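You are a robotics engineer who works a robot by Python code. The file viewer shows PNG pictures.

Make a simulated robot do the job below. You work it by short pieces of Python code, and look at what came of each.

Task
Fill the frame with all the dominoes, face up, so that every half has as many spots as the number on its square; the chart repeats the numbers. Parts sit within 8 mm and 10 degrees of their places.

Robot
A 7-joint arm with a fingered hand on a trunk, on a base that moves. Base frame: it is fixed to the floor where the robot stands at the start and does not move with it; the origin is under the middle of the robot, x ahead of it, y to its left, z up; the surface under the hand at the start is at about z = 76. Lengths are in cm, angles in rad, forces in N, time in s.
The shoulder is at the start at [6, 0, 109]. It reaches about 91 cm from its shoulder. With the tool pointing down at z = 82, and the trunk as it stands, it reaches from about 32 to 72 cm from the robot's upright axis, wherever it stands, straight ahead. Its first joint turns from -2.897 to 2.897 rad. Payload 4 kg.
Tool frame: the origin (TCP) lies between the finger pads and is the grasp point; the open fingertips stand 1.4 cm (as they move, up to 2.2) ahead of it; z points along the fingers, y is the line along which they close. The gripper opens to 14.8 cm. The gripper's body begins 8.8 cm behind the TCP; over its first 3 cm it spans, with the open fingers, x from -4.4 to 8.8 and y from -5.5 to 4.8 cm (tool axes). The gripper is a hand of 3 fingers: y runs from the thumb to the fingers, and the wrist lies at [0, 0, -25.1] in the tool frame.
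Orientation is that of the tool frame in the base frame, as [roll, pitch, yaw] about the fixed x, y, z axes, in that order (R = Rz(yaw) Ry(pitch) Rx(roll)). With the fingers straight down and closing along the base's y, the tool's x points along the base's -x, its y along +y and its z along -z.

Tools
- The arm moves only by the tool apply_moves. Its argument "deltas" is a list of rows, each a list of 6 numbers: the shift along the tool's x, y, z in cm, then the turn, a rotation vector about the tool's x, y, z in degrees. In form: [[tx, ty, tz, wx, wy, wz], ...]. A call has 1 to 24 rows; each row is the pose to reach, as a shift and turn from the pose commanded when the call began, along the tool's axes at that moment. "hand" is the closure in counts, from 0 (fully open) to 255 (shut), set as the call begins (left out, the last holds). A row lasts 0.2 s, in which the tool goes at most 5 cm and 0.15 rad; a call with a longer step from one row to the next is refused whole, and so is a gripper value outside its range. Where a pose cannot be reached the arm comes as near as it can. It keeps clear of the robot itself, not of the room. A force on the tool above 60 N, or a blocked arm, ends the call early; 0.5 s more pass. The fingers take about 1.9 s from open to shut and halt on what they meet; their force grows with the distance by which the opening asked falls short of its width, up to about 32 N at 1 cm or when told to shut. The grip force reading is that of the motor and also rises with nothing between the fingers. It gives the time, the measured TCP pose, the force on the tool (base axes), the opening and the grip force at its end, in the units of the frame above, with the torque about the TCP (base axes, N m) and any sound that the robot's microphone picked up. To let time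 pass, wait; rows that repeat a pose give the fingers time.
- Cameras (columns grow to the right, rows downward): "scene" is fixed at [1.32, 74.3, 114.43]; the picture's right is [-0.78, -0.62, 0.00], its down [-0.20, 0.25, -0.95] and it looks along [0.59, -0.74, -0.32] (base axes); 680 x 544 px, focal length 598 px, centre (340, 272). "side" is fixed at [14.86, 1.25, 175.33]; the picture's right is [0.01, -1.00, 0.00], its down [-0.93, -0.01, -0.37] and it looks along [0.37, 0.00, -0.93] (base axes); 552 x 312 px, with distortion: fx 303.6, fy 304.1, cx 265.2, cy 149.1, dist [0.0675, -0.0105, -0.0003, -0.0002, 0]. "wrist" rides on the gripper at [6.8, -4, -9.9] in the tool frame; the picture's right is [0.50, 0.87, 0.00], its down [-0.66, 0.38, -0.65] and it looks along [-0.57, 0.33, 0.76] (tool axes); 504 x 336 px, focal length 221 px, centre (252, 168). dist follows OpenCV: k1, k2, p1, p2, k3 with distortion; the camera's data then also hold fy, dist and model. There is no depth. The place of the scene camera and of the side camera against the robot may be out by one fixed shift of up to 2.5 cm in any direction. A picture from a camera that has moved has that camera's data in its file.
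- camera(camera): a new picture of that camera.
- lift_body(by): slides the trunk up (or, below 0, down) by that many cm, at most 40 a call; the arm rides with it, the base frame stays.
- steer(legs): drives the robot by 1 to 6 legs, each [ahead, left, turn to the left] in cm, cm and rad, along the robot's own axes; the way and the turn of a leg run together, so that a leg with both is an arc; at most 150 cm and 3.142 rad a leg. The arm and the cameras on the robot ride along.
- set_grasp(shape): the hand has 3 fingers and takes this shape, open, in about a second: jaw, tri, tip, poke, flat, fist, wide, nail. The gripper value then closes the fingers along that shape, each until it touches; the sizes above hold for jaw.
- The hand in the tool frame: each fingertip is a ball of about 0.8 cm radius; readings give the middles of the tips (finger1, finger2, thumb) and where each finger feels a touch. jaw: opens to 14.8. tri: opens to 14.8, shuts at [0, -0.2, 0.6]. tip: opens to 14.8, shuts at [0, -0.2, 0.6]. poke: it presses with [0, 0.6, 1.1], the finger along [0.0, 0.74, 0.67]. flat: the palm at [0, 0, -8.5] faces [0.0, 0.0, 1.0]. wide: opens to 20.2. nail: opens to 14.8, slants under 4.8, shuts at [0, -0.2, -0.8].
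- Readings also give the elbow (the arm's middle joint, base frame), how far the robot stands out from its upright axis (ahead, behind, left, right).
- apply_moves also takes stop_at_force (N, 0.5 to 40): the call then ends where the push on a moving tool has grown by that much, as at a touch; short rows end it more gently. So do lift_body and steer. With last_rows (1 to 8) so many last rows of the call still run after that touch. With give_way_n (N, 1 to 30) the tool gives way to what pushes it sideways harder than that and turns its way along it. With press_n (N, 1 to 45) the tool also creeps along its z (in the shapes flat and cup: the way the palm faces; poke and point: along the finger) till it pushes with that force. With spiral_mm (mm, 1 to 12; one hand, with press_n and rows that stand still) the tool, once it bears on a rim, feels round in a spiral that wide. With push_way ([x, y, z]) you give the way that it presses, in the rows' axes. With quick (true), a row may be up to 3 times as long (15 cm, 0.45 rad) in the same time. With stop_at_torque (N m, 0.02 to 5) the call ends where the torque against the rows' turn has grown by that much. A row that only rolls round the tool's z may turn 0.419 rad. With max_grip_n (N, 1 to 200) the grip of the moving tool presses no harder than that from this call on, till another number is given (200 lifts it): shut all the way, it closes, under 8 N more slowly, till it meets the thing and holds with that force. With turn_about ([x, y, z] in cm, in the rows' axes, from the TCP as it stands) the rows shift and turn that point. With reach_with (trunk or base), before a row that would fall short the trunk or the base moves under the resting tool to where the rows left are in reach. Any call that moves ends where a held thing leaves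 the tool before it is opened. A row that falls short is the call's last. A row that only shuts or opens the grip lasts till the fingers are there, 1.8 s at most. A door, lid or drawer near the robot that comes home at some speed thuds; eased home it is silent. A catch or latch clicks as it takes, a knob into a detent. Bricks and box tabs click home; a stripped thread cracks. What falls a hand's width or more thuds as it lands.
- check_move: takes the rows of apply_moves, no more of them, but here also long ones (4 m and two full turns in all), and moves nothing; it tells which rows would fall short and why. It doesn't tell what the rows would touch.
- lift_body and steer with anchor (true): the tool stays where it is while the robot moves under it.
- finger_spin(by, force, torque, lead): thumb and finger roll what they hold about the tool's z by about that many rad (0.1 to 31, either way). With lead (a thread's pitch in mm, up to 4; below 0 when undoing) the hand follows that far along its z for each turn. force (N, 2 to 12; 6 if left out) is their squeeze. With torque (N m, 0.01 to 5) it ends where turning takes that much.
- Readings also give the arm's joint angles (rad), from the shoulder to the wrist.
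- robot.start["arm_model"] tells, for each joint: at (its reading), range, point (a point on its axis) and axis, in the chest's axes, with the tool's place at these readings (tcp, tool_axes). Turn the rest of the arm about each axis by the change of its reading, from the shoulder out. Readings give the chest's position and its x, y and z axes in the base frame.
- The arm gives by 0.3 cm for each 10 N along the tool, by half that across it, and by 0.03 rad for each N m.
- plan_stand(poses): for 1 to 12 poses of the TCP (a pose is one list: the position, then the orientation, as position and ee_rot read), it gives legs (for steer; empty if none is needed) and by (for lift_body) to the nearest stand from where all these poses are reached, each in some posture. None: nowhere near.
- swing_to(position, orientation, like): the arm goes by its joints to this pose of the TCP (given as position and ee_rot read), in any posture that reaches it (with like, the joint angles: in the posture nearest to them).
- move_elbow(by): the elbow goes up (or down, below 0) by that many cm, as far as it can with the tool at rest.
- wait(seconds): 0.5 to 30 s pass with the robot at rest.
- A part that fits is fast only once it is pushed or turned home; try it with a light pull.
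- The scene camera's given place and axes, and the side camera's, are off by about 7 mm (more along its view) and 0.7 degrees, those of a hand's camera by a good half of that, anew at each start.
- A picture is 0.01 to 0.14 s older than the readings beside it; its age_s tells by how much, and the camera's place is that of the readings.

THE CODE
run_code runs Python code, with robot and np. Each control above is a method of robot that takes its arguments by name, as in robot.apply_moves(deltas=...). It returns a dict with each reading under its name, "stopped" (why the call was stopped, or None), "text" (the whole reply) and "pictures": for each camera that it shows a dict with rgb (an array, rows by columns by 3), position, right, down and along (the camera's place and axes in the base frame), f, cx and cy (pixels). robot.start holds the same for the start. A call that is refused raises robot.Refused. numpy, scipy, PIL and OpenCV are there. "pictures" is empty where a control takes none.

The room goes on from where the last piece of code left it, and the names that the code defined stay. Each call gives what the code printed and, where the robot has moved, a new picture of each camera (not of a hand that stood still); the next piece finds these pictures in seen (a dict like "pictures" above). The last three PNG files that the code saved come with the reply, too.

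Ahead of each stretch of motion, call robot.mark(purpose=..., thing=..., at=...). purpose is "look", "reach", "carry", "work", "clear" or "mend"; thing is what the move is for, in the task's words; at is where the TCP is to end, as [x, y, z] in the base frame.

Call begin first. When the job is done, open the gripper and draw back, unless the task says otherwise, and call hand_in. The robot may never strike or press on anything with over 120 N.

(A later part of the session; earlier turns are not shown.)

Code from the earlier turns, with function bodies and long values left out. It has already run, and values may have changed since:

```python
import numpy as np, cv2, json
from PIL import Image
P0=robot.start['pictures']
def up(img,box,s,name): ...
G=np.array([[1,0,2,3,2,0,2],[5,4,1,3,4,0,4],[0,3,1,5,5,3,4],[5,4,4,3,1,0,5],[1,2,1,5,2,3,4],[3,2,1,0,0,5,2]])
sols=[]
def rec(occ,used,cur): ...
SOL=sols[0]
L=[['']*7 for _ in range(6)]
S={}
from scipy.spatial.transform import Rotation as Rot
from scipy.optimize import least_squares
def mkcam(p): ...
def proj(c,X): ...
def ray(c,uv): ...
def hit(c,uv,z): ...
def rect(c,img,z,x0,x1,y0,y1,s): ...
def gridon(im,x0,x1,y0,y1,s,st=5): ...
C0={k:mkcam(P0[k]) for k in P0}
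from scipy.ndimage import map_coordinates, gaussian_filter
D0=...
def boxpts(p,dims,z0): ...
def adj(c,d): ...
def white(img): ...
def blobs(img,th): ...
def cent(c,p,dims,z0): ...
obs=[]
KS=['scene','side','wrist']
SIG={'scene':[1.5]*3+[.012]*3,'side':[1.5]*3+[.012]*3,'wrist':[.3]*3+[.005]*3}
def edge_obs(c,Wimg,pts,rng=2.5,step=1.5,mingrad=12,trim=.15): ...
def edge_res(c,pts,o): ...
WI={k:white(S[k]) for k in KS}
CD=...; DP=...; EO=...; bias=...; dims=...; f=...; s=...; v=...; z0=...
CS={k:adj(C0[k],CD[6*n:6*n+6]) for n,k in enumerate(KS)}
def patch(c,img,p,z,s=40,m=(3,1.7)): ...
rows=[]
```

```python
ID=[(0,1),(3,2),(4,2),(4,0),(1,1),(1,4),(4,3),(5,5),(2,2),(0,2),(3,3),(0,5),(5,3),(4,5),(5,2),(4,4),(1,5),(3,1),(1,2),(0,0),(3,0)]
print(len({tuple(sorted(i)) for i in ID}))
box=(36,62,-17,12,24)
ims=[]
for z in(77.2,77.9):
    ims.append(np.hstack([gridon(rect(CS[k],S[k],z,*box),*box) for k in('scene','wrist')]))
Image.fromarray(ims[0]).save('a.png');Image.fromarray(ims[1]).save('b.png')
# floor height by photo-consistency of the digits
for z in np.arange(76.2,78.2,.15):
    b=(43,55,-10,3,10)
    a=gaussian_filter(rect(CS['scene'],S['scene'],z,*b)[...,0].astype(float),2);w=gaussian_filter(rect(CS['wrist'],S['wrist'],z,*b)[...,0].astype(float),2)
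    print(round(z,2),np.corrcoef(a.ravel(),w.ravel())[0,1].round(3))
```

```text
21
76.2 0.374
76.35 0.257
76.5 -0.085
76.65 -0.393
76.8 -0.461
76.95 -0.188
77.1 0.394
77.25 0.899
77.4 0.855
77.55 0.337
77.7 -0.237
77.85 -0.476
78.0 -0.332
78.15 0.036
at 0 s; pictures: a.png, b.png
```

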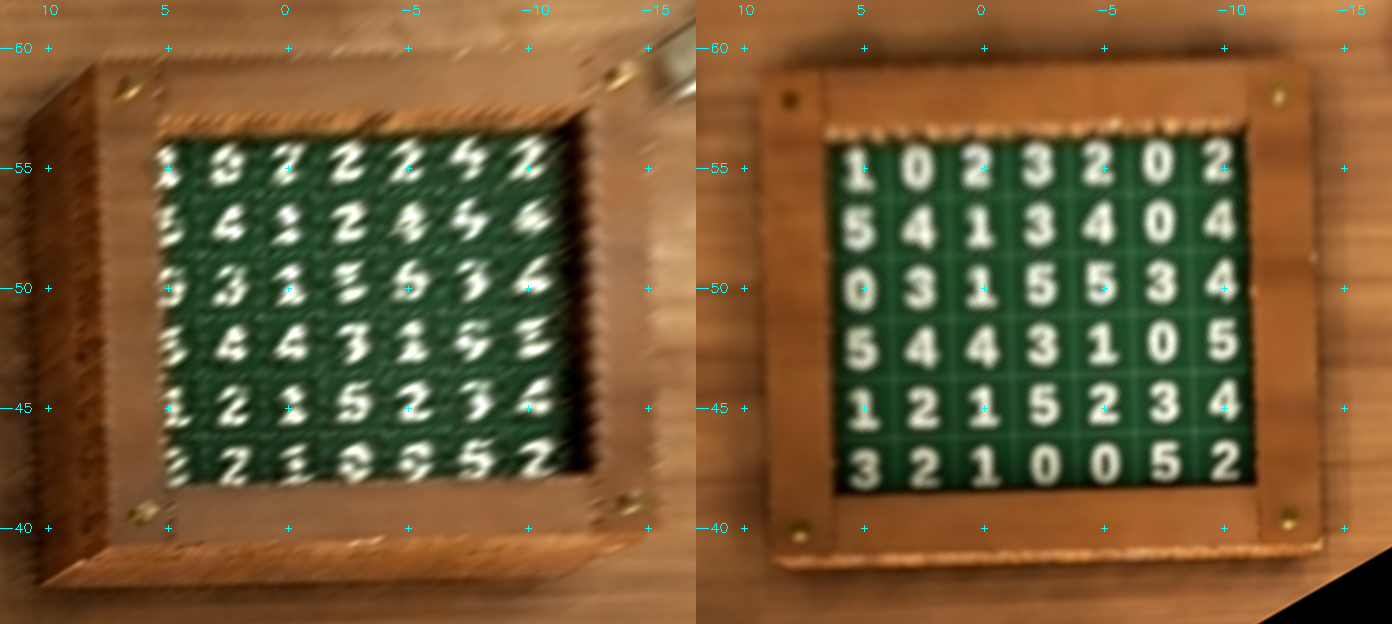

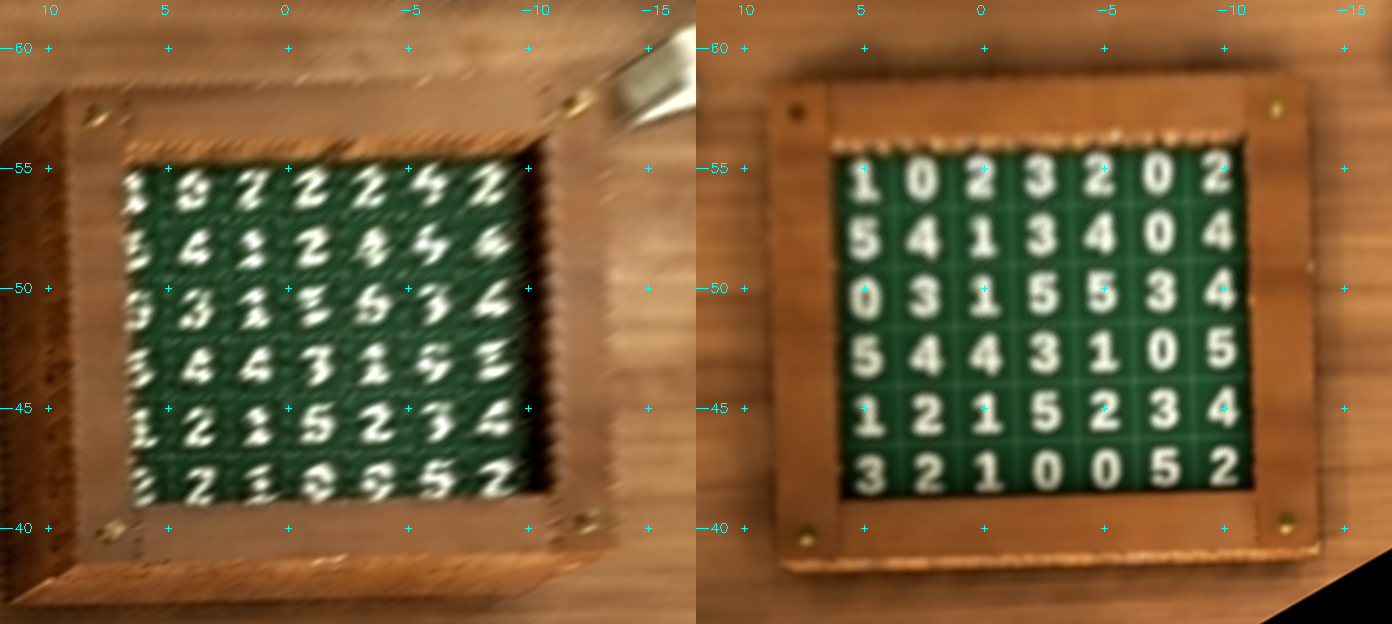

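```python
def tri(obs_):
    A=np.zeros((3,3));b=np.zeros(3)
    for c,uv in obs_:
        d=ray(c,uv)[0];d/=np.linalg.norm(d);M=np.eye(3)-np.outer(d,d);A+=M;b+=M@c['t']
    return np.linalg.solve(A,b)
for a,b in(((282.5,136),(300,32.5)),((372.5,125),(401,29.5)),((428.5,248),(378.5,117))):
    print(tri([(CS['scene'],a),(CS['side'],b)]).round(1))
print(hit(CS['scene'],[(348,284),(273,267)],76.2).round(1))
print('table',hit(CS['side'],[(146,66.5),(402,61.5),(437,216),(123,221)],76.2).round(1))
def pose(x,y,z,yaw): return [x,y,z,np.pi,0,yaw]
ext=[pose(*DP[i,:2],78,np.pi) for i in(13,12,14,16,19,20,0,2)]+[pose(x,y,79,np.pi) for x,y in((42.5,5),(42.5,-10))]
r=robot.plan_stand(poses=ext);print(r['text'])
ext=[pose(*DP[i,:2],78,np.pi) for i in(13,12,14,16,0)]+[pose(x,y,79,np.pi) for x,y in((42.5,5),(42.5,-10))]
r=robot.plan_stand(poses=ext);print(r['text'])
for i in range(21):
    r=robot.plan_stand(poses=[pose(*DP[i,:2],78,np.pi)]);print(i,np.hypot(*DP[i,:2]).round(1),r['text'].replace('\n',' | '))
```

```text
[ 81.   -8.7 102.8]
[ 81.6 -38.7 102.9]
[ 66.5 -39.4  76.3]
[[66.  -9.1 76.2]
 [85.1 -8.5 76.2]]
table [[ 88.4  48.8  76.2]
 [ 90.8 -51.4  76.2]
 [ 31.2 -52.8  76.2]
 [ 28.9  46.9  76.2]]
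legs: [[30.0, 7.5, 0.0]]
by: -40.0
legs: [[30.0, 7.5, 0.0]]
by: -40.0
0 56.9 legs: [] | by: 0.0
1 49.6 legs: [] | by: 0.0
2 42.3 legs: [] | by: 0.0
3 50.7 legs: [] | by: 0.0
4 60.5 legs: [[7.5, 0.0, 0.0]] | by: 0.0
5 62.6 legs: [[7.5, 0.0, 0.0]] | by: 0.0
6 59.6 legs: [[7.5, 0.0, 0.0]] | by: 0.0
7 70.4 legs: [[15.0, 0.0, 0.0]] | by: 0.0
8 70.0 legs: [[15.0, 0.0, 0.0]] | by: 0.0
9 69.1 legs: [[15.0, 0.0, 0.0]] | by: 0.0
10 78.1 legs: [[15.0, 15.0, 0.0]] | by: 0.0
11 78.5 legs: [[22.5, 0.0, 0.0]] | by: 0.0
12 85.7 legs: [[30.0, 7.5, 0.0]] | by: 0.0
13 87.8 legs: [[30.0, 7.5, 0.0]] | by: 0.0
14 85.0 legs: [[30.0, 0.0, 0.0]] | by: 0.0
15 83.8 legs: [[30.0, 0.0, 0.0]] | by: 0.0
16 82.7 legs: [[30.0, 0.0, 0.0]] | by: 0.0
17 69.8 legs: [[15.0, 0.0, 0.0]] | by: 0.0
18 70.7 legs: [[15.0, 0.0, 0.0]] | by: 0.0
19 64.9 legs: [[7.5, 0.0, 0.0]] | by: 0.0
20 55.8 legs: [] | by: 0.0
at 0 s; pictures: scene, wrist, side
```

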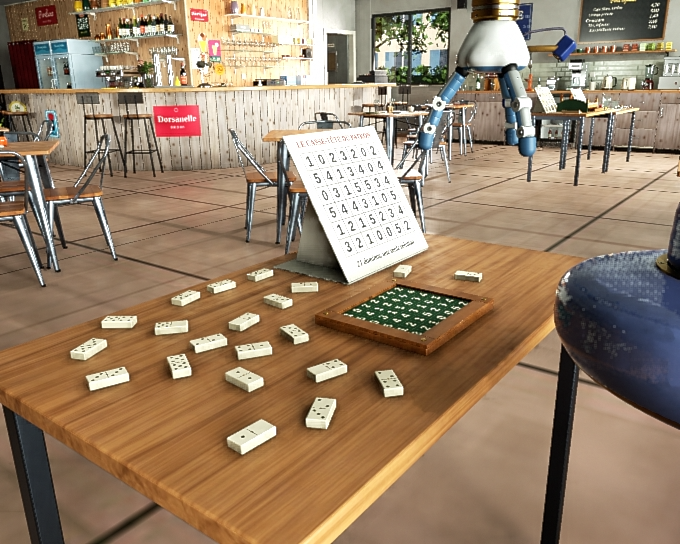

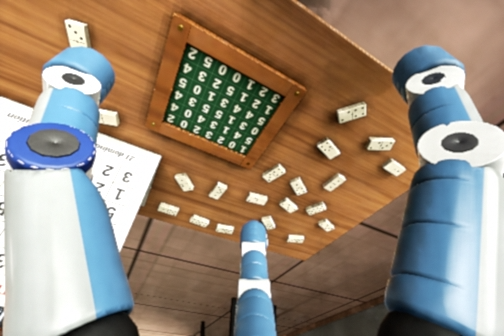

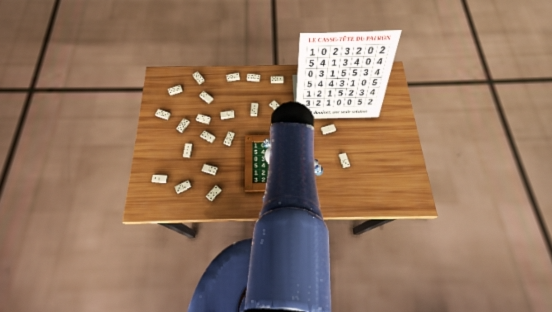

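```python
def Rof(rpy): return Rot.from_euler('xyz',rpy).as_matrix()
def Rdown(yaw): return Rof([np.pi,0,yaw])
CMD=dict(p=np.array(robot.start['position']),R=Rof(robot.start['ee_rot']))
def row(p,R,base=None):
    b=base or CMD
    return [*(b['R'].T@(np.array(p,float)-b['p'])),*np.degrees(Rot.from_matrix(b['R'].T@R).as_rotvec())]
for p in[(70,0,78),(72,0,78),(74,0,78),(71,0,84),(33,0,79),(31,0,79),(28,0,79),(25,0,79),(30,-15,79),(25,-20,79),(20,-25,79),(25,20,79),(20,25,79),(62.8,31.8,78)]:
    r=robot.check_move(deltas=[row((p[0],p[1],90),Rdown(np.pi)),row(p,Rdown(np.pi))]);print(p,r['text'].replace('\n',' | '))
```

```text
(70, 0, 78) every row is in reach | fingertips at the last pose, as now bent (base frame): [[62.9, 4.1, 77.5], [77.1, 4.1, 77.5], [70.0, -8.2, 77.4]]
(72, 0, 78) every row is in reach | fingertips at the last pose, as now bent (base frame): [[64.9, 4.1, 77.5], [79.1, 4.1, 77.5], [72.0, -8.2, 77.4]]
(74, 0, 78) would fall short: row 1, 2 (row 1: the arm is stretched; short by 2.0 cm and 0.0 rad; no clear posture reaches the last pose from here; it does with the base 10.0 cm ahead and 0.0 to the left; it does with the tool turned by [0.367, -0.367, 0.0] rad about the base axes; with reach_with the robot looks for a place from which the rows are in reach) | fingertips at the last pose, as now bent (base frame): [[66.9, 4.1, 77.5], [81.1, 4.1, 77.5], [74.0, -8.2, 77.4]]
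(71, 0, 84) every row is in reach | fingertips at the last pose, as now bent (base frame): [[63.9, 4.1, 83.5], [78.1, 4.1, 83.5], [71.0, -8.2, 83.4]]
(33, 0, 79) every row is in reach | fingertips at the last pose, as now bent (base frame): [[25.9, 4.1, 78.5], [40.1, 4.1, 78.5], [33.0, -8.2, 78.4]]
(31, 0, 79) would fall short: row 2 (row 2: joint 4 at its end (1 is at the shoulder); short by 11.2 cm and 0.0 rad; the last pose is in reach with the trunk moved by 5.0 cm; with reach_with the robot looks for a place from which the rows are in reach) | fingertips at the last pose, as now bent (base frame): [[23.9, 4.1, 78.5], [38.1, 4.1, 78.5], [31.0, -8.2, 78.4]]
(28, 0, 79) would fall short: row 1, 2 (row 1: joint 4 at its end (1 is at the shoulder); short by 3.9 cm and 0.0 rad; the last pose is in reach with the trunk moved by -20.0 cm; with reach_with the robot looks for a place from which the rows are in reach) | fingertips at the last pose, as now bent (base frame): [[20.9, 4.1, 78.5], [35.1, 4.1, 78.5], [28.0, -8.2, 78.4]]
(25, 0, 79) would fall short: row 1, 2 (row 1: joint 4 at its end (1 is at the shoulder); short by 6.6 cm and 0.0 rad; the last pose is in reach with the trunk moved by -25.0 cm; with reach_with the robot looks for a place from which the rows are in reach) | fingertips at the last pose, as now bent (base frame): [[17.9, 4.1, 78.5], [32.1, 4.1, 78.5], [25.0, -8.2, 78.4]]
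(30, -15, 79) every row is in reach | fingertips at the last pose, as now bent (base frame): [[22.9, -10.9, 78.4], [37.1, -10.9, 78.4], [30.0, -23.2, 78.4]]
(25, -20, 79) every row is in reach | fingertips at the last pose, as now bent (base frame): [[17.9, -15.9, 78.4], [32.1, -15.9, 78.4], [25.0, -28.2, 78.4]]
(20, -25, 79) every row is in reach | fingertips at the last pose, as now bent (base frame): [[12.9, -20.9, 78.4], [27.1, -20.9, 78.4], [20.0, -33.2, 78.4]]
(25, 20, 79) would fall short: row 2 (row 2: the arm would meet the robot's body; short by 3.8 cm and 0.0 rad; the last pose is in reach with the trunk moved by -5.0 cm; with reach_with the robot looks for a place from which the rows are in reach) | fingertips at the last pose, as now bent (base frame): [[17.9, 24.1, 78.5], [32.1, 24.1, 78.5], [25.0, 11.8, 78.5]]
(20, 25, 79) every row is in reach | fingertips at the last pose, as now bent (base frame): [[13.0, 29.1, 78.5], [27.2, 29.1, 78.5], [20.0, 16.8, 78.5]]
(62.8, 31.8, 78) every row is in reach | fingertips at the last pose, as now bent (base frame): [[55.8, 35.9, 77.5], [70.0, 35.9, 77.5], [62.8, 23.6, 77.5]]
at 0 s; pictures: scene, wrist, side
```

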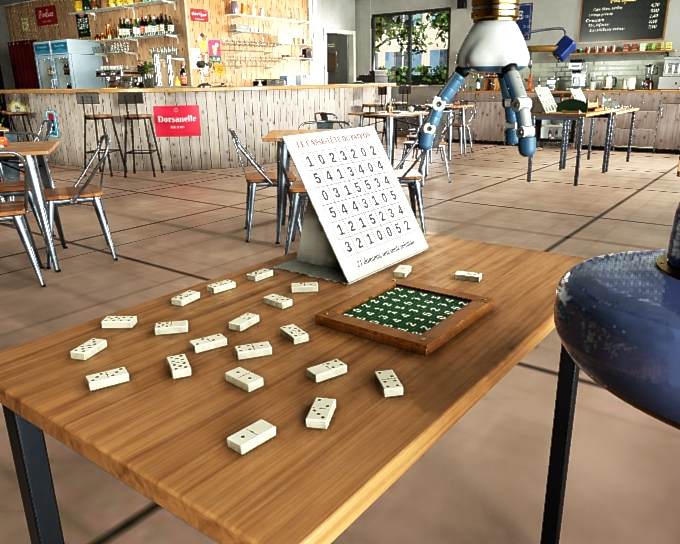

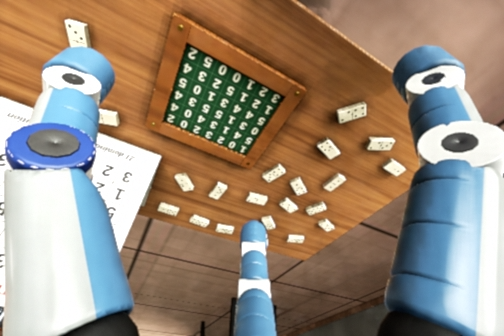

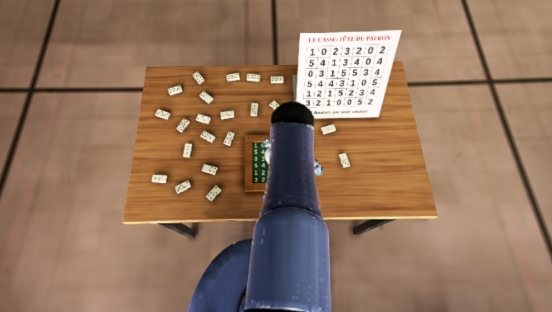

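```python
LOG=[];LAST=robot.start
def ypose(r): 
    R=Rof(r['ee_rot']);return np.array(r['position'],float),R
def yaw_of(R): return np.arctan2(R[1,0],R[0,0])
CMD=dict(p=np.array([37.14,-3.0,104.28]),R=Rof(robot.start['ee_rot']),yaw=np.pi)
def brief(r):
    print({k:r.get(k) for k in('stopped','time_s','position','ee_rot','contact_force','grip_width','grasp_force','fingertips')})
    ex=[l for l in r['text'].split('\n') if not any(l.startswith(k) for k in('time_s','position','ee_rot','contact_force','torque','grip_width','grasp_force','shape','fingertips','elbow','trunk','robot x','stands','chest'))]
    print(ex)
def run(poses,show=True,**kw):
    """poses: list of (xyz,yaw) in the base frame"""
    global LAST
    rows=[[float(x) for x in row(p,Rdown(a))] for p,a in poses]
    r=robot.apply_moves(deltas=rows,**kw);LAST=r
    if r['stopped'] is None: CMD.update(p=np.array(poses[-1][0],float),R=Rdown(poses[-1][1]),yaw=poses[-1][1])
    else:
        p,R=ypose(r);y=yaw_of(R);y+=2*np.pi*np.round((CMD['yaw']-y)/2/np.pi);CMD.update(p=p,R=R,yaw=y)
    LOG.append((dict(CMD),{k:v for k,v in r.items() if k!='pictures'}))
    if show: brief(r)
    return r
def arc(p0,a0,p1,a1,h0=0,h1=0,vmax=4.6,wmax=.145,nmin=3):
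    """cubic path that leaves upward (h0) and arrives from above (h1); eased at both ends"""
    p0=np.array(p0,float);p1=np.array(p1,float);t=np.linspace(0,1,400)[:,None]
    c0=p0+[0,0,h0];c1=p1+[0,0,h1]
    P=(1-t)**3*p0+3*(1-t)**2*t*c0+3*(1-t)*t*t*c1+t**3*p1
    w=(3*t*t-2*t**3).ravel();A=a0+(a1-a0)*w
    ds=np.maximum(np.linalg.norm(np.diff(P,axis=0),axis=1)/vmax,np.abs(np.diff(A))/wmax)+1e-9;s=np.r_[0,np.cumsum(ds)]
    n=nmin
    while True:
        v=np.ones(n);v[0]=.45;v[-1]=.3
        if n>3: v[-2]=.7;v[1]=.85
        if v.sum()>=s[-1]: break
        n+=1
    q=np.cumsum(v)/v.sum()*s[-1]
    return [(np.array([np.interp(x,s,P[:,k]) for k in range(3)]),float(np.interp(x,s,A))) for x in q]
def go(p1,a1,h0=0,h1=0,nmin=3,**kw):
    ps=arc(CMD['p'],CMD['yaw'],p1,a1,h0,h1,nmin=nmin)
    while len(ps)>24:
        r=run(ps[:24],show=False,**kw);ps=ps[24:]
        if r['stopped']: brief(r);return r
    return run(ps,**kw)
VIEWS=[dict(p=np.array(robot.start['position']),R=Rof(robot.start['ee_rot']),img=S['wrist'].astype(np.float32),cam=C0['wrist'],tips=np.array(robot.start['fingertips']),tag='start')]
def grab(cam,n):
    rs=[robot.camera(camera=cam) for i in range(n)]
    return np.mean([r['pictures'][cam]['rgb'].astype(np.float32) for r in rs],axis=0),rs[-1]
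def snap(tag,n=8):
    img,r=grab('wrist',n);p,R=ypose(LAST)
    v=dict(p=p,R=R,img=img,cam=mkcam(r['pictures']['wrist']),tips=np.array(LAST['fingertips']),tag=tag,cmd=dict(CMD));VIEWS.append(v);return v
def u8(a): return np.clip(a,0,255).round().astype(np.uint8)
i=1;th=DP[i,2]+np.pi;yv=np.array([np.cos(th),np.sin(th)])
tgt=np.r_[DP[i,:2]-.89*yv,82.0]
robot.mark(purpose='reach',thing='domino 3-2',at=[float(x) for x in tgt])
r=go(tgt,th+np.pi/2,0,6,hand=183)
print(tgt,th+np.pi/2)
v=snap('hover1');up(u8(v['img']),(0,0,504,336),3,'a.png')
print(robot.camera(camera='wrist').keys())
```

```text
{'stopped': None, 'time_s': 2.7, 'position': [40.41, 28.71, 82.03], 'ee_rot': [3.141, -0.001, -2.682], 'contact_force': [-0.3, 0.5, 0.2], 'grip_width': 4.19, 'grasp_force': 0.1, 'fingertips': [[2.48, 1.35, 0.64], [-2.51, 1.42, 0.63], [0.04, -2.9, 0.61]]}
['joint angles: [-0.639, 0.696, 0.07, 1.88, -0.084, 0.567, -1.265]', "joints allow a turn about the tool's z of: [5.236, -2.443]"]
[40.40354494 28.57080969 82.        ] 3.6057208246930617
dict_keys(['stopped', 'text', 'taken', 'pictures'])
at 3 s; pictures: scene, wrist, side, a.png
```

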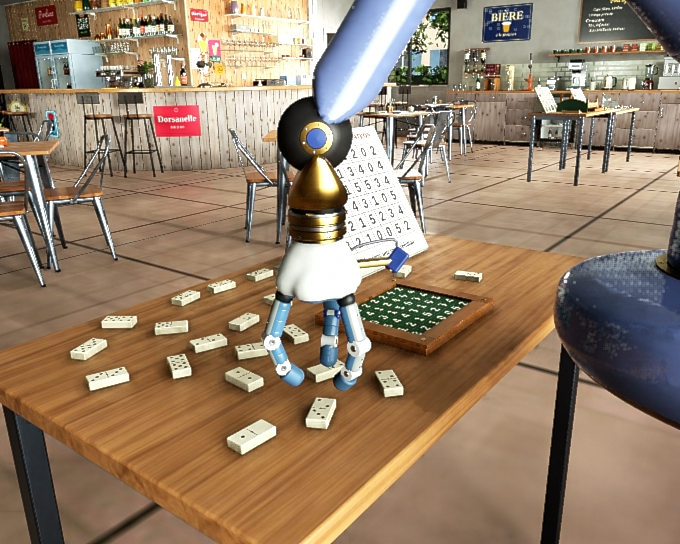

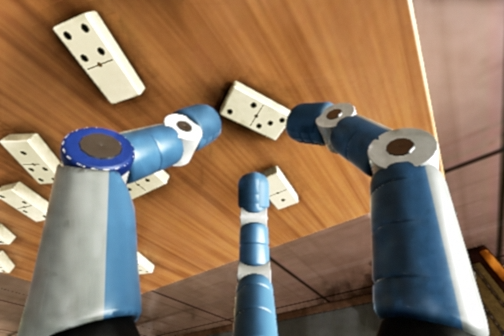

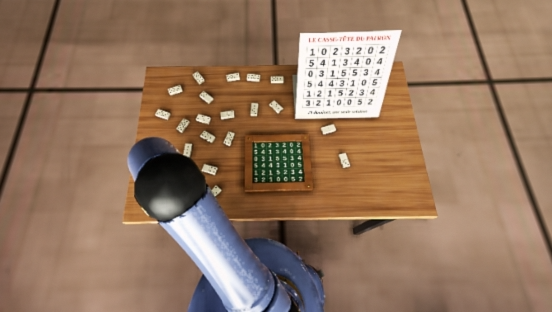

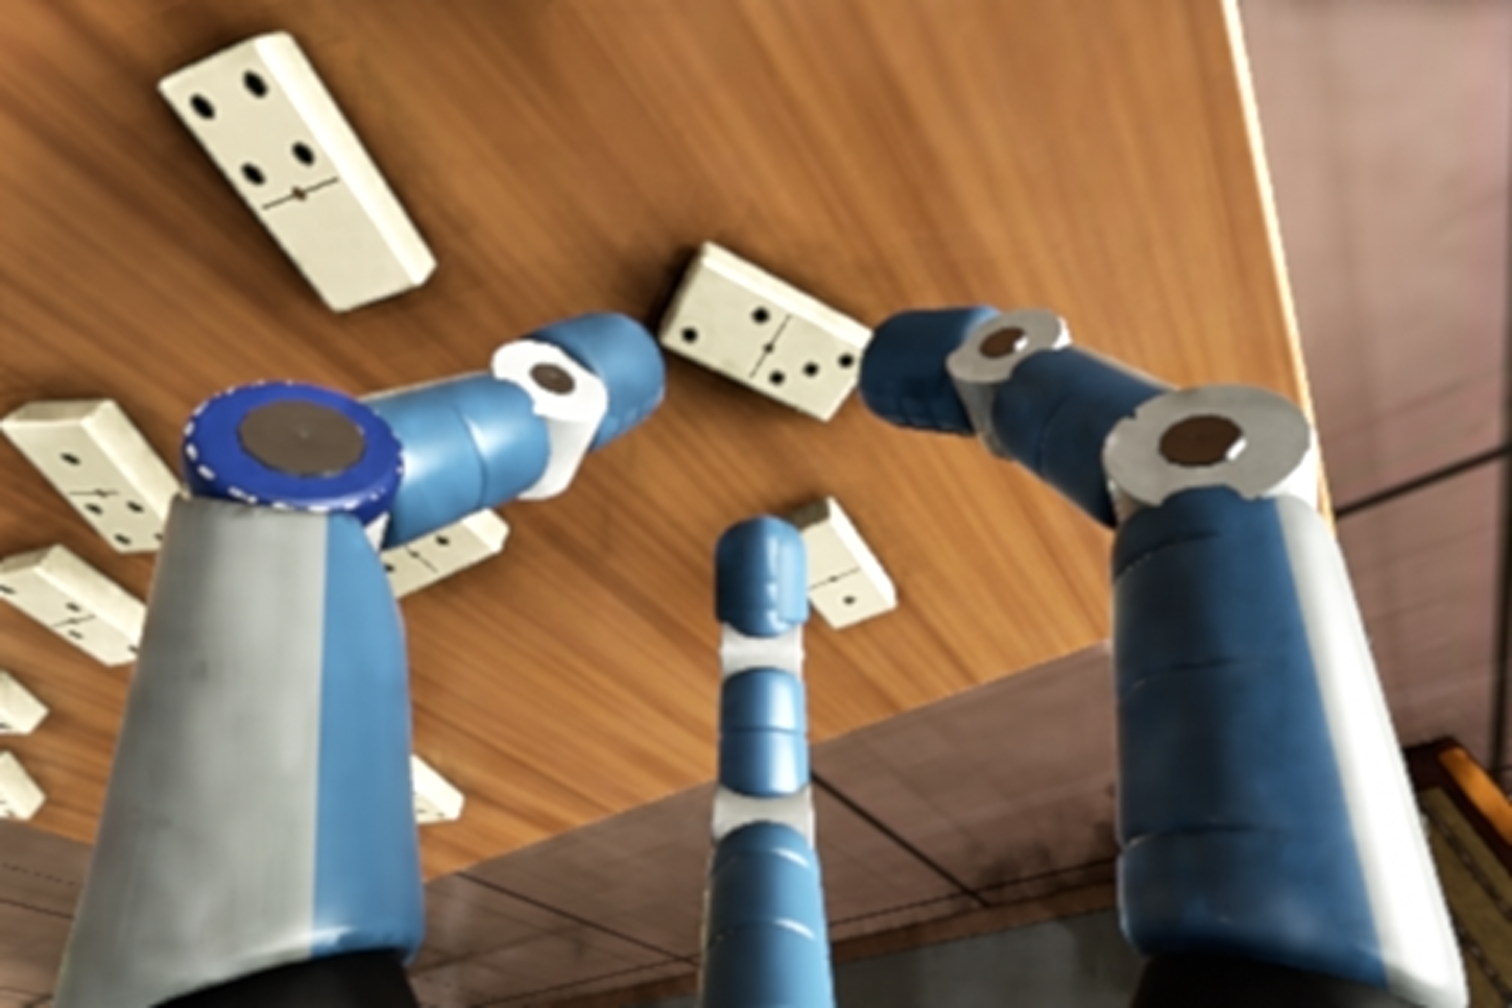

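```python
# nominal hand-eye from reported camera data
def he_nom(v):
    return v['R'].T@(v['cam']['t']-v['p']), v['cam']['R']@v['R']
for v in VIEWS: t,Rc=he_nom(v);print(t.round(3),Rc.round(4).tolist())
HE_t=np.mean([he_nom(v)[0] for v in VIEWS],0);HE_R=Rot.from_matrix([he_nom(v)[1] for v in VIEWS]).mean().as_matrix()
HE=np.zeros(6)
def wcam(v,he=None,dp=None):
    he=HE if he is None else he
    R=v['R'];p=v['p']
    if dp is not None: p=p+dp[:3];R=Rot.from_rotvec(dp[3:]).as_matrix()@R
    c=dict(v['cam']);c['t']=p+R@(HE_t+he[:3]);c['R']=HE_R@Rot.from_rotvec(he[3:6]).as_matrix().T@R.T
    return c
v=VIEWS[-1];c=wcam(v)
ims=[]
for i in(1,3,0):
    im=u8(patch(c,v['img'],DP[i],77.22,s=100,m=(3.4,2.1)))
    cv2.rectangle(im,(340-240,210-120),(340+240,210+120),(255,0,0),1);cv2.drawMarker(im,(340,210),(255,0,0),0,14);ims.append(im)
Image.fromarray(np.vstack([np.hstack(ims[:2]),np.hstack([ims[2],ims[2]*0])])).save('a.png')
```

```text
[  6.762  -3.982 -10.014] [[0.4993, 0.8664, -0.0006], [-0.655, 0.377, -0.6549], [-0.5672, 0.3274, 0.7557]]
[ 6.832 -4.038 -9.986] [[0.4991, 0.8665, 0.0008], [-0.6554, 0.3781, -0.6538], [-0.5669, 0.3258, 0.7566]]
at 3 s; pictures: a.png
```

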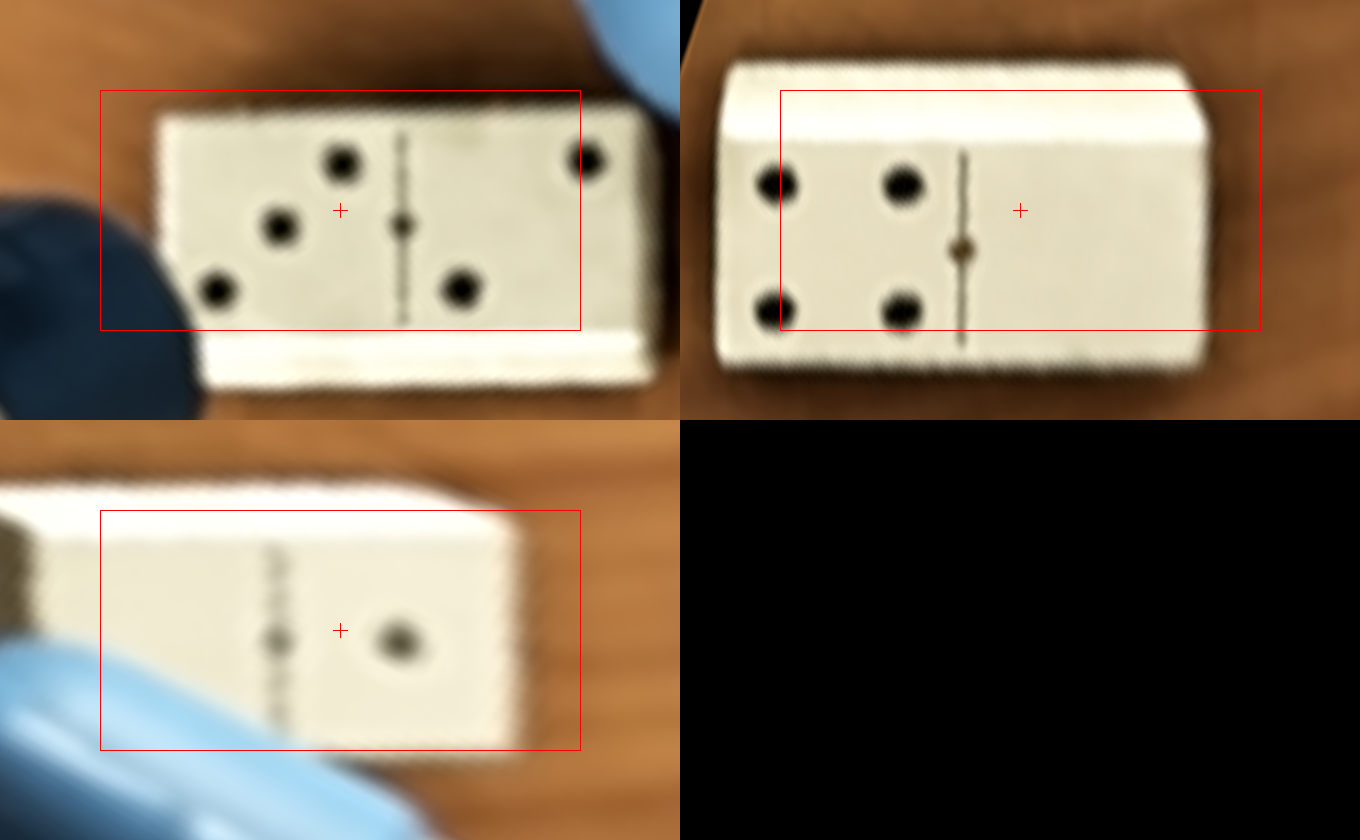

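```python
PO=.624
PIPS={0:[],1:[(0,0)],2:[(-1,-1),(1,1)],3:[(-1,-1),(0,0),(1,1)],4:[(-1,-1),(1,1),(-1,1),(1,-1)],5:[(-1,-1),(1,1),(-1,1),(1,-1),(0,0)]}
def pipxy(idd):
    return np.array([(s*1.2+a*PO,b*PO) for s,n in zip((-1,1),idd) for a,b in PIPS[n]]+[(0,0)])
def toW(p,q,z):
    c,s=np.cos(p[2]),np.sin(p[2]);q=np.atleast_2d(q)
    return np.c_[p[0]+q[:,0]*c-q[:,1]*s,p[1]+q[:,0]*s+q[:,1]*c,np.full(len(q),z)]
def templ(idd,s,m):
    us=(np.arange(int(2*m[0]*s))+.5)/s-m[0];vs=m[1]-(np.arange(int(2*m[1]*s))+.5)/s;U,V=np.meshgrid(us,vs)
    T=((abs(U)<2.37)&(abs(V)<1.17)).astype(np.float32)*.6+.4
    for q in pipxy(idd)[:-1]: T[np.hypot(U-q[0],V-q[1])<.21]=0.1
    T[(abs(U)<.04)&(abs(V)<.97)]=.4;T[np.hypot(U,V)<.13]=.4
    return gaussian_filter(T,.06*s)
def coarse(c,img,p,z,idd,rng=1.0,angs=(0,)):
    s=20;best=None;m=(2.25,1.05);T=templ(idd,s,m)
    if sum(idd)<2: m=(2.6,1.4);T=templ(idd,s,m)
    for da in angs:
        pp=np.array(p,float);pp[2]+=np.radians(da)
        I=patch(c,img,pp,z,s=s,m=(m[0]+rng,m[1]+rng))[...,1].astype(np.float32)
        M=cv2.matchTemplate(I,T,cv2.TM_CCOEFF_NORMED);j,k=np.unravel_index(M.argmax(),M.shape)
        if best is None or M.max()>best[0]:
            best=(M.max(),np.r_[toW(pp,[k/s-rng,rng-j/s],z)[0,:2],pp[2]])
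    return best
def find_pips(c,img,p,z,idd,pin=True,to3d=None):
    """returns rows (u,v on the face, col,row in the picture)"""
    out=[];Q=pipxy(idd);g=np.arange(-.42,.421,.03);U,V=np.meshgrid(g,g);Rr=np.hypot(U,V)
    to3d=to3d or (lambda q:toW(p,q,z))
    for n,q in enumerate(Q):
        ispin=n==len(Q)-1
        if ispin and not pin: continue
        d=np.zeros(2);ok=True
        for it in range(6):
            uv=proj(c,to3d(np.c_[U.ravel(),V.ravel()]+q+d))
            if uv.min()<1 or uv[:,0].max()>img.shape[1]-2 or uv[:,1].max()>img.shape[0]-2: ok=False;break
            I=np.stack([map_coordinates(img[...,k],[uv[:,1],uv[:,0]],order=1) for k in range(3)],-1).reshape(*U.shape,3)
            L=I[...,1];ring=(Rr>.34)&(Rr<.42);bg=np.median(L[ring])
            w=np.clip(bg*(.9 if not ispin else .93)-L,0,None)*(Rr<(.36 if not ispin else .24))
            if w.sum()<1: ok=False;break
            if ispin: w=w**2
            d+=np.array([(w*U).sum(),(w*V).sum()])/w.sum()
        if not ok: continue
        rg=I[ring&((abs(U)>.15)|(not ispin))]
        if bg<110 or np.percentile(rg[:,1],3)<.72*bg or (rg[:,2]-rg[:,0]).max()>6 or np.percentile(rg[:,0]-rg[:,2],90)>60 or L[Rr<.15].min()>bg*.82 or np.linalg.norm(d)>.4: continue
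        out.append((*q,*proj(c,to3d(np.atleast_2d(q+d)))[0]))
    return np.array(out).reshape(-1,4)
ZT=77.22
v=VIEWS[1];c=wcam(v);v['pips']={};vis=cv2.resize(u8(v['img']),None,fx=3,fy=3,interpolation=cv2.INTER_CUBIC)
for i in(0,1,3,5,8):
    sc,p=coarse(c,v['img'],DP[i],ZT,ID[i]);o=find_pips(c,v['img'],p,ZT,ID[i]);print(i,round(sc,2),p.round(2),len(o))
    if len(o)>=2 and sc>.4:
        v['pips'][i]=o
        for q in o: cv2.circle(vis,tuple(((q[2:]+.5)*3).astype(int)),3,(255,0,0),-1)
Image.fromarray(vis).save('a.png')
def ba0():
    def f(x):
        he=x[12:18];cs={'scene':adj(C0['scene'],x[:6]),'side':adj(C0['side'],x[6:12]),'wrist':wcam(VIEWS[0],he)}
        z=x[18];H=x[19];sc=x[20];b=dict(zip(KS,x[22:25]));P=x[25:].reshape(-1,3);dm=[4.8-x[21],2.4-x[21],H]
        r=[(edge_res(cs[k],boxpts(P[i],dm,z),o)-b[k])/.6 for k,i,o in EO if len(o)]
        c=wcam(VIEWS[1],he)
        for i,o in VIEWS[1]['pips'].items(): r.append((proj(c,toW(P[i],o[:,:2]*sc,z+H))-o[:,2:]).ravel()/.2)
        r+=[x[:6]/SIG['scene'],x[6:12]/SIG['side'],he/([.25]*3+[.005]*3),[(z-76)/.4,(sc-1)/.02,x[21]/.1],x[22:25]/.3]
        return np.concatenate(r)
    s=least_squares(f,np.r_[CD[:12],np.zeros(6),z0,1.05,1,0.05,bias,DP.ravel()],loss='soft_l1',x_scale='jac',max_nfev=20)
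    return s
s=ba0();x=s.x;print(x[:25].round(4),np.abs(s.fun).mean());print((x[25:].reshape(-1,3)-DP).round(2)[:6])
cov=np.linalg.inv(s.jac.T@s.jac);print(np.sqrt(np.diag(cov))[:31].round(3))
```

```text
0 0.66 [42.53 36.85  1.52] 2
1 0.91 [40.16 28.72 -1.11] 5
3 0.96 [46.39 20.25  1.3 ] 5
5 0.82 [58.78 21.85  1.02] 5
8 0.54 [65.86 24.11  1.25] 3
[-7.05900e-01  1.82000e-01 -1.71890e+00 -6.00000e-04 -1.88000e-02
  3.40000e-03 -1.09940e+00 -4.15500e-01  2.00800e-01  8.40000e-03
 -1.30000e-03 -3.00000e-04 -1.77500e-01  5.31800e-01  1.36300e-01
 -4.20000e-03 -2.50000e-03  3.70000e-03  7.61977e+01  1.07310e+00
  1.00340e+00  6.73000e-02 -4.34000e-02  5.27000e-02  2.10200e-01] 0.314807112394102
[[ 0.05 -0.08 -0.  ]
 [ 0.05 -0.08  0.  ]
 [ 0.07  0.01  0.01]
 [ 0.02 -0.05 -0.02]
 [ 0.02 -0.05  0.  ]
 [ 0.03 -0.05  0.  ]]
[0.322 0.278 0.295 0.001 0.001 0.005 0.464 0.506 0.473 0.004 0.005 0.005
 0.219 0.319 0.251 0.001 0.001 0.005 0.256 0.023 0.005 0.025 0.097 0.047
 0.064 0.272 0.343 0.011 0.245 0.329 0.007]
at 3 s; pictures: a.png
```

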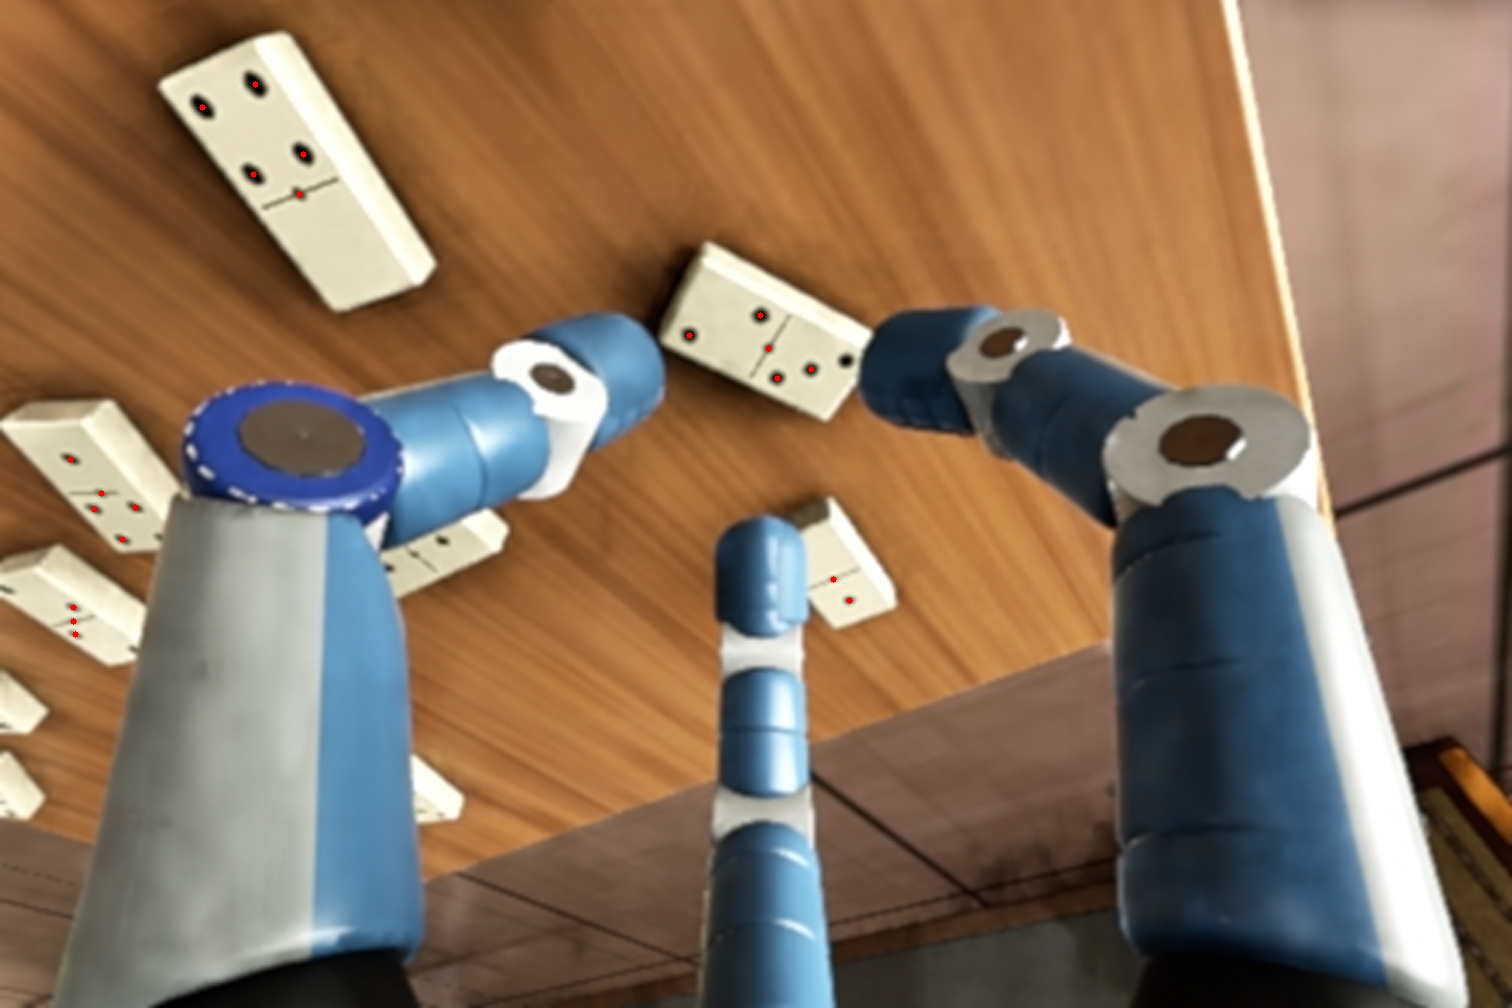

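```python
print(LAST['text'])
for k in('side','scene'):
    im,r=grab(k,3);p=r['pictures'][k];print(k,p['position'],p['along'],p['right'])
    if k=='side':
        a=S[k][60:130,140:420,1].astype(np.float32);b=im[60:130,140:420,1];print(cv2.phaseCorrelate(a,b))
        SIDE1=im
def tipcircles(v,he,vis,col,s=3,rad=.8):
    c=wcam(v,he)
    for t in v['tips']:
        X=v['p']+v['R']@t;d=X-c['t'];d/=np.linalg.norm(d);e1=np.cross(d,[0,0,1.]);e1/=np.linalg.norm(e1);e2=np.cross(d,e1)
        a=np.linspace(0,2*np.pi,60)[:,None];uv=proj(c,X+rad*(np.cos(a)*e1+np.sin(a)*e2))
        cv2.polylines(vis,[((uv+.5)*s).astype(np.int32)],True,col,1)
for v,n in zip(VIEWS,'ab'):
    vis=cv2.resize(u8(v['img']),None,fx=3,fy=3,interpolation=cv2.INTER_CUBIC)
    tipcircles(v,np.zeros(6),vis,(255,0,0));tipcircles(v,x[12:18],vis,(0,255,0));Image.fromarray(vis[:800]).save(n+'.png')
```

```text
time_s: 2.7
position: [40.41, 28.71, 82.03]
ee_rot: [3.141, -0.001, -2.682]
contact_force: [-0.3, 0.5, 0.2]
torque: [0.02, -0.04, 0.03]
grip_width: 4.19
grasp_force: 0.1
shape: jaw
fingertips: [[2.48, 1.35, 0.64], [-2.51, 1.42, 0.63], [0.04, -2.9, 0.61]]
joint angles: [-0.639, 0.696, 0.07, 1.88, -0.084, 0.567, -1.265]
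elbow: [25.23, 14.87, 132.53]
joints allow a turn about the tool's z of: [5.236, -2.443]
trunk travel left (down, up): [-52.5, 6.5]
robot x, y, heading: [0.4, -0.03, -0.001]
stands out: [46.2, 28.5, 34.8, 26.1]
chest position: [-0.04, -0.01, 108.93]
chest axes: [[1.0, 0.0, 0.0001], [0.0, 1.0, -0.0001], [-0.0001, 0.0001, 1.0]]
side [ 14.86   1.25 175.33] [ 0.3741  0.003  -0.9274] [ 0.008 -1.     0.   ]
((0.05885087352538676, 0.07865284745374623), 0.7682677940637977)
scene [  1.32  74.3  114.43] [ 0.5894 -0.7432 -0.3167] [-0.7835 -0.6213  0.    ]
at 3 s; pictures: a.png, b.png
```

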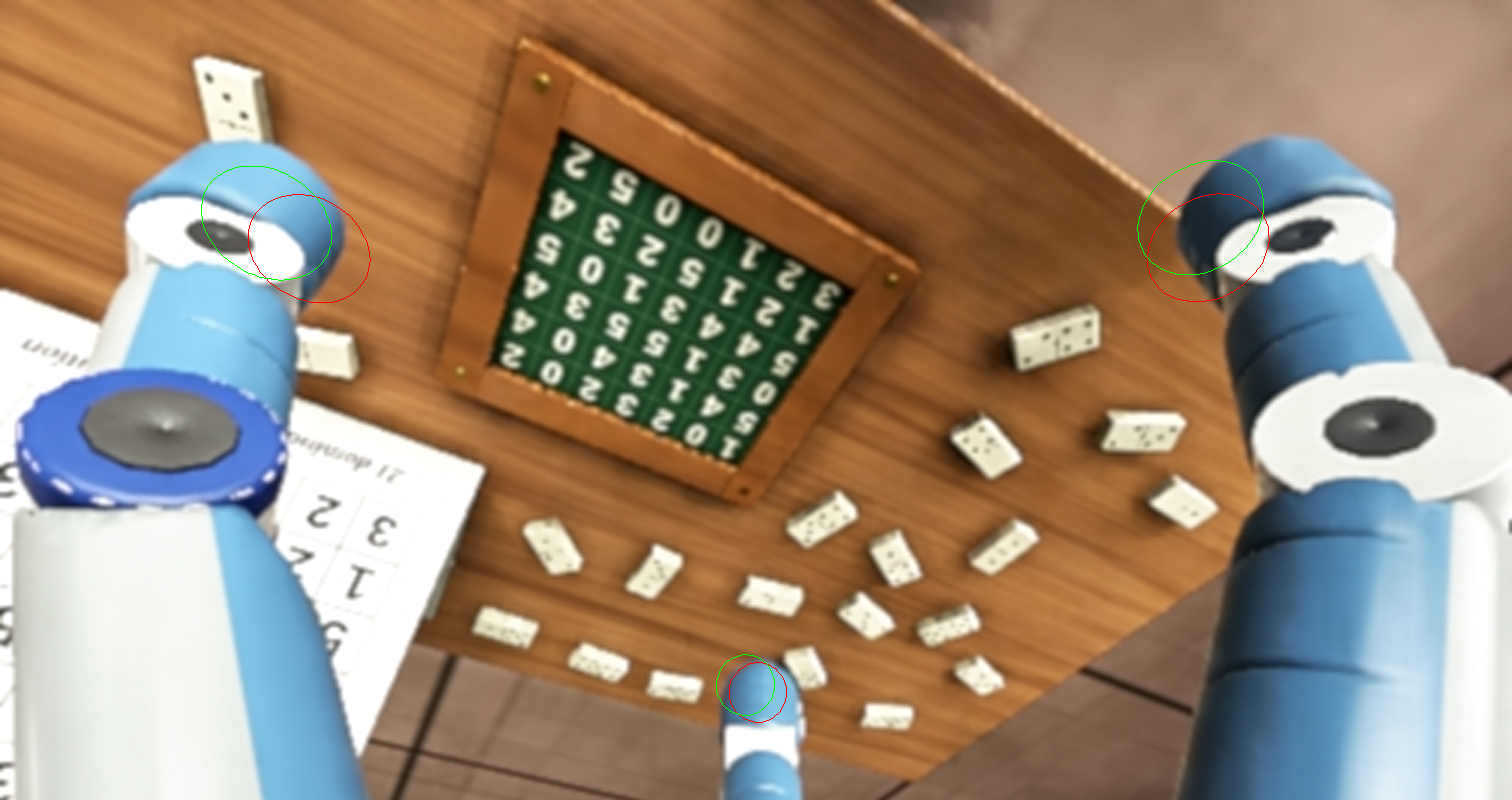

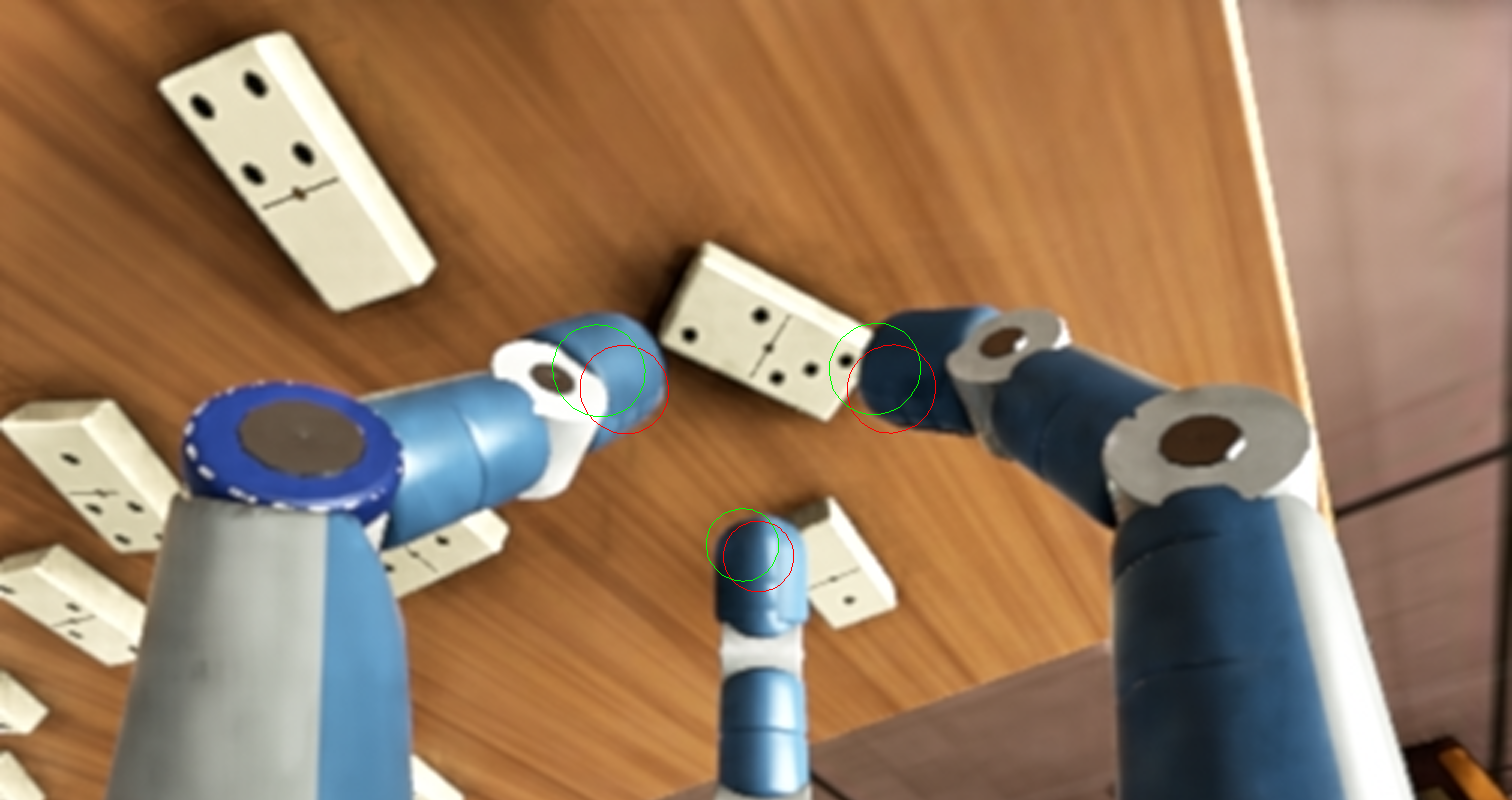

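```python
def ba0():
    def f(x):
        he=x[12:18];cs={'scene':adj(C0['scene'],x[:6]),'side':adj(C0['side'],x[6:12]),'wrist':wcam(VIEWS[0],he)}
        z=x[18];H=x[19];sc=x[20];b=dict(zip(KS,x[22:25]));P=x[25:].reshape(-1,3);dm=[4.8*sc-x[21],2.4*sc-x[21],H]
        r=[(edge_res(cs[k],boxpts(P[i],dm,z),o)-b[k])/.6 for k,i,o in EO if len(o)]
        c=wcam(VIEWS[1],he)
        for i,o in VIEWS[1]['pips'].items(): r.append((proj(c,toW(P[i],o[:,:2]*sc,z+H))-o[:,2:]).ravel()/.2)
        for v,u0,u1 in((VIEWS[0],254.0,253.6),(VIEWS[1],253.5,253.6)):
            c=wcam(v,he);T=proj(c,v['p']+v['tips']@v['R'].T)
            r.append([(T[1,0]-u0)/.6,((T[0,0]+T[2,0])/2-u1)/1.0])
        r+=[x[:6]/SIG['scene'],x[6:12]/SIG['side'],he/([.25]*3+[.005]*3),[(z-76)/1.,x[21]/.1],x[22:25]/.3]
        return np.concatenate(r)
    return least_squares(f,np.r_[CD[:12],np.zeros(6),z0,1.05,1,0.05,bias,DP.ravel()],loss='soft_l1',x_scale='jac',max_nfev=40)
s=ba0();x=s.x;print(x[:25].round(4),np.abs(s.fun).mean(),s.cost);print((x[25:].reshape(-1,3)-DP).round(2)[:6])
cov=np.linalg.inv(s.jac.T@s.jac);print(np.sqrt(np.diag(cov))[:31].round(3))
```

```text
[ 2.3000e-03 -4.7580e-01 -1.8382e+00 -1.0000e-03 -1.9900e-02  2.0000e-04
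 -9.4430e-01 -1.5780e-01 -1.5070e-01  4.7000e-03 -2.8000e-03 -5.0000e-03
 -2.7620e-01  6.7200e-02 -9.5000e-03 -6.9000e-03 -2.4000e-03  6.5000e-03
  7.6462e+01  1.0396e+00  9.9530e-01  9.7000e-02  6.7000e-02  1.0010e-01
  3.2270e-01] 0.2555584287307228 122.49777657339958
[[ 0.31 -0.55 -0.01]
 [ 0.32 -0.47  0.  ]
 [ 0.28 -0.34 -0.  ]
 [ 0.22 -0.41 -0.02]
 [ 0.2  -0.51 -0.  ]
 [ 0.14 -0.45  0.  ]]
[0.125 0.294 0.271 0.001 0.001 0.003 0.464 0.385 0.45  0.004 0.005 0.003
 0.232 0.096 0.241 0.001 0.001 0.003 0.247 0.023 0.004 0.024 0.096 0.046
 0.062 0.147 0.264 0.01  0.157 0.229 0.006]
at 3 s; pictures: none, as the robot has not moved
```

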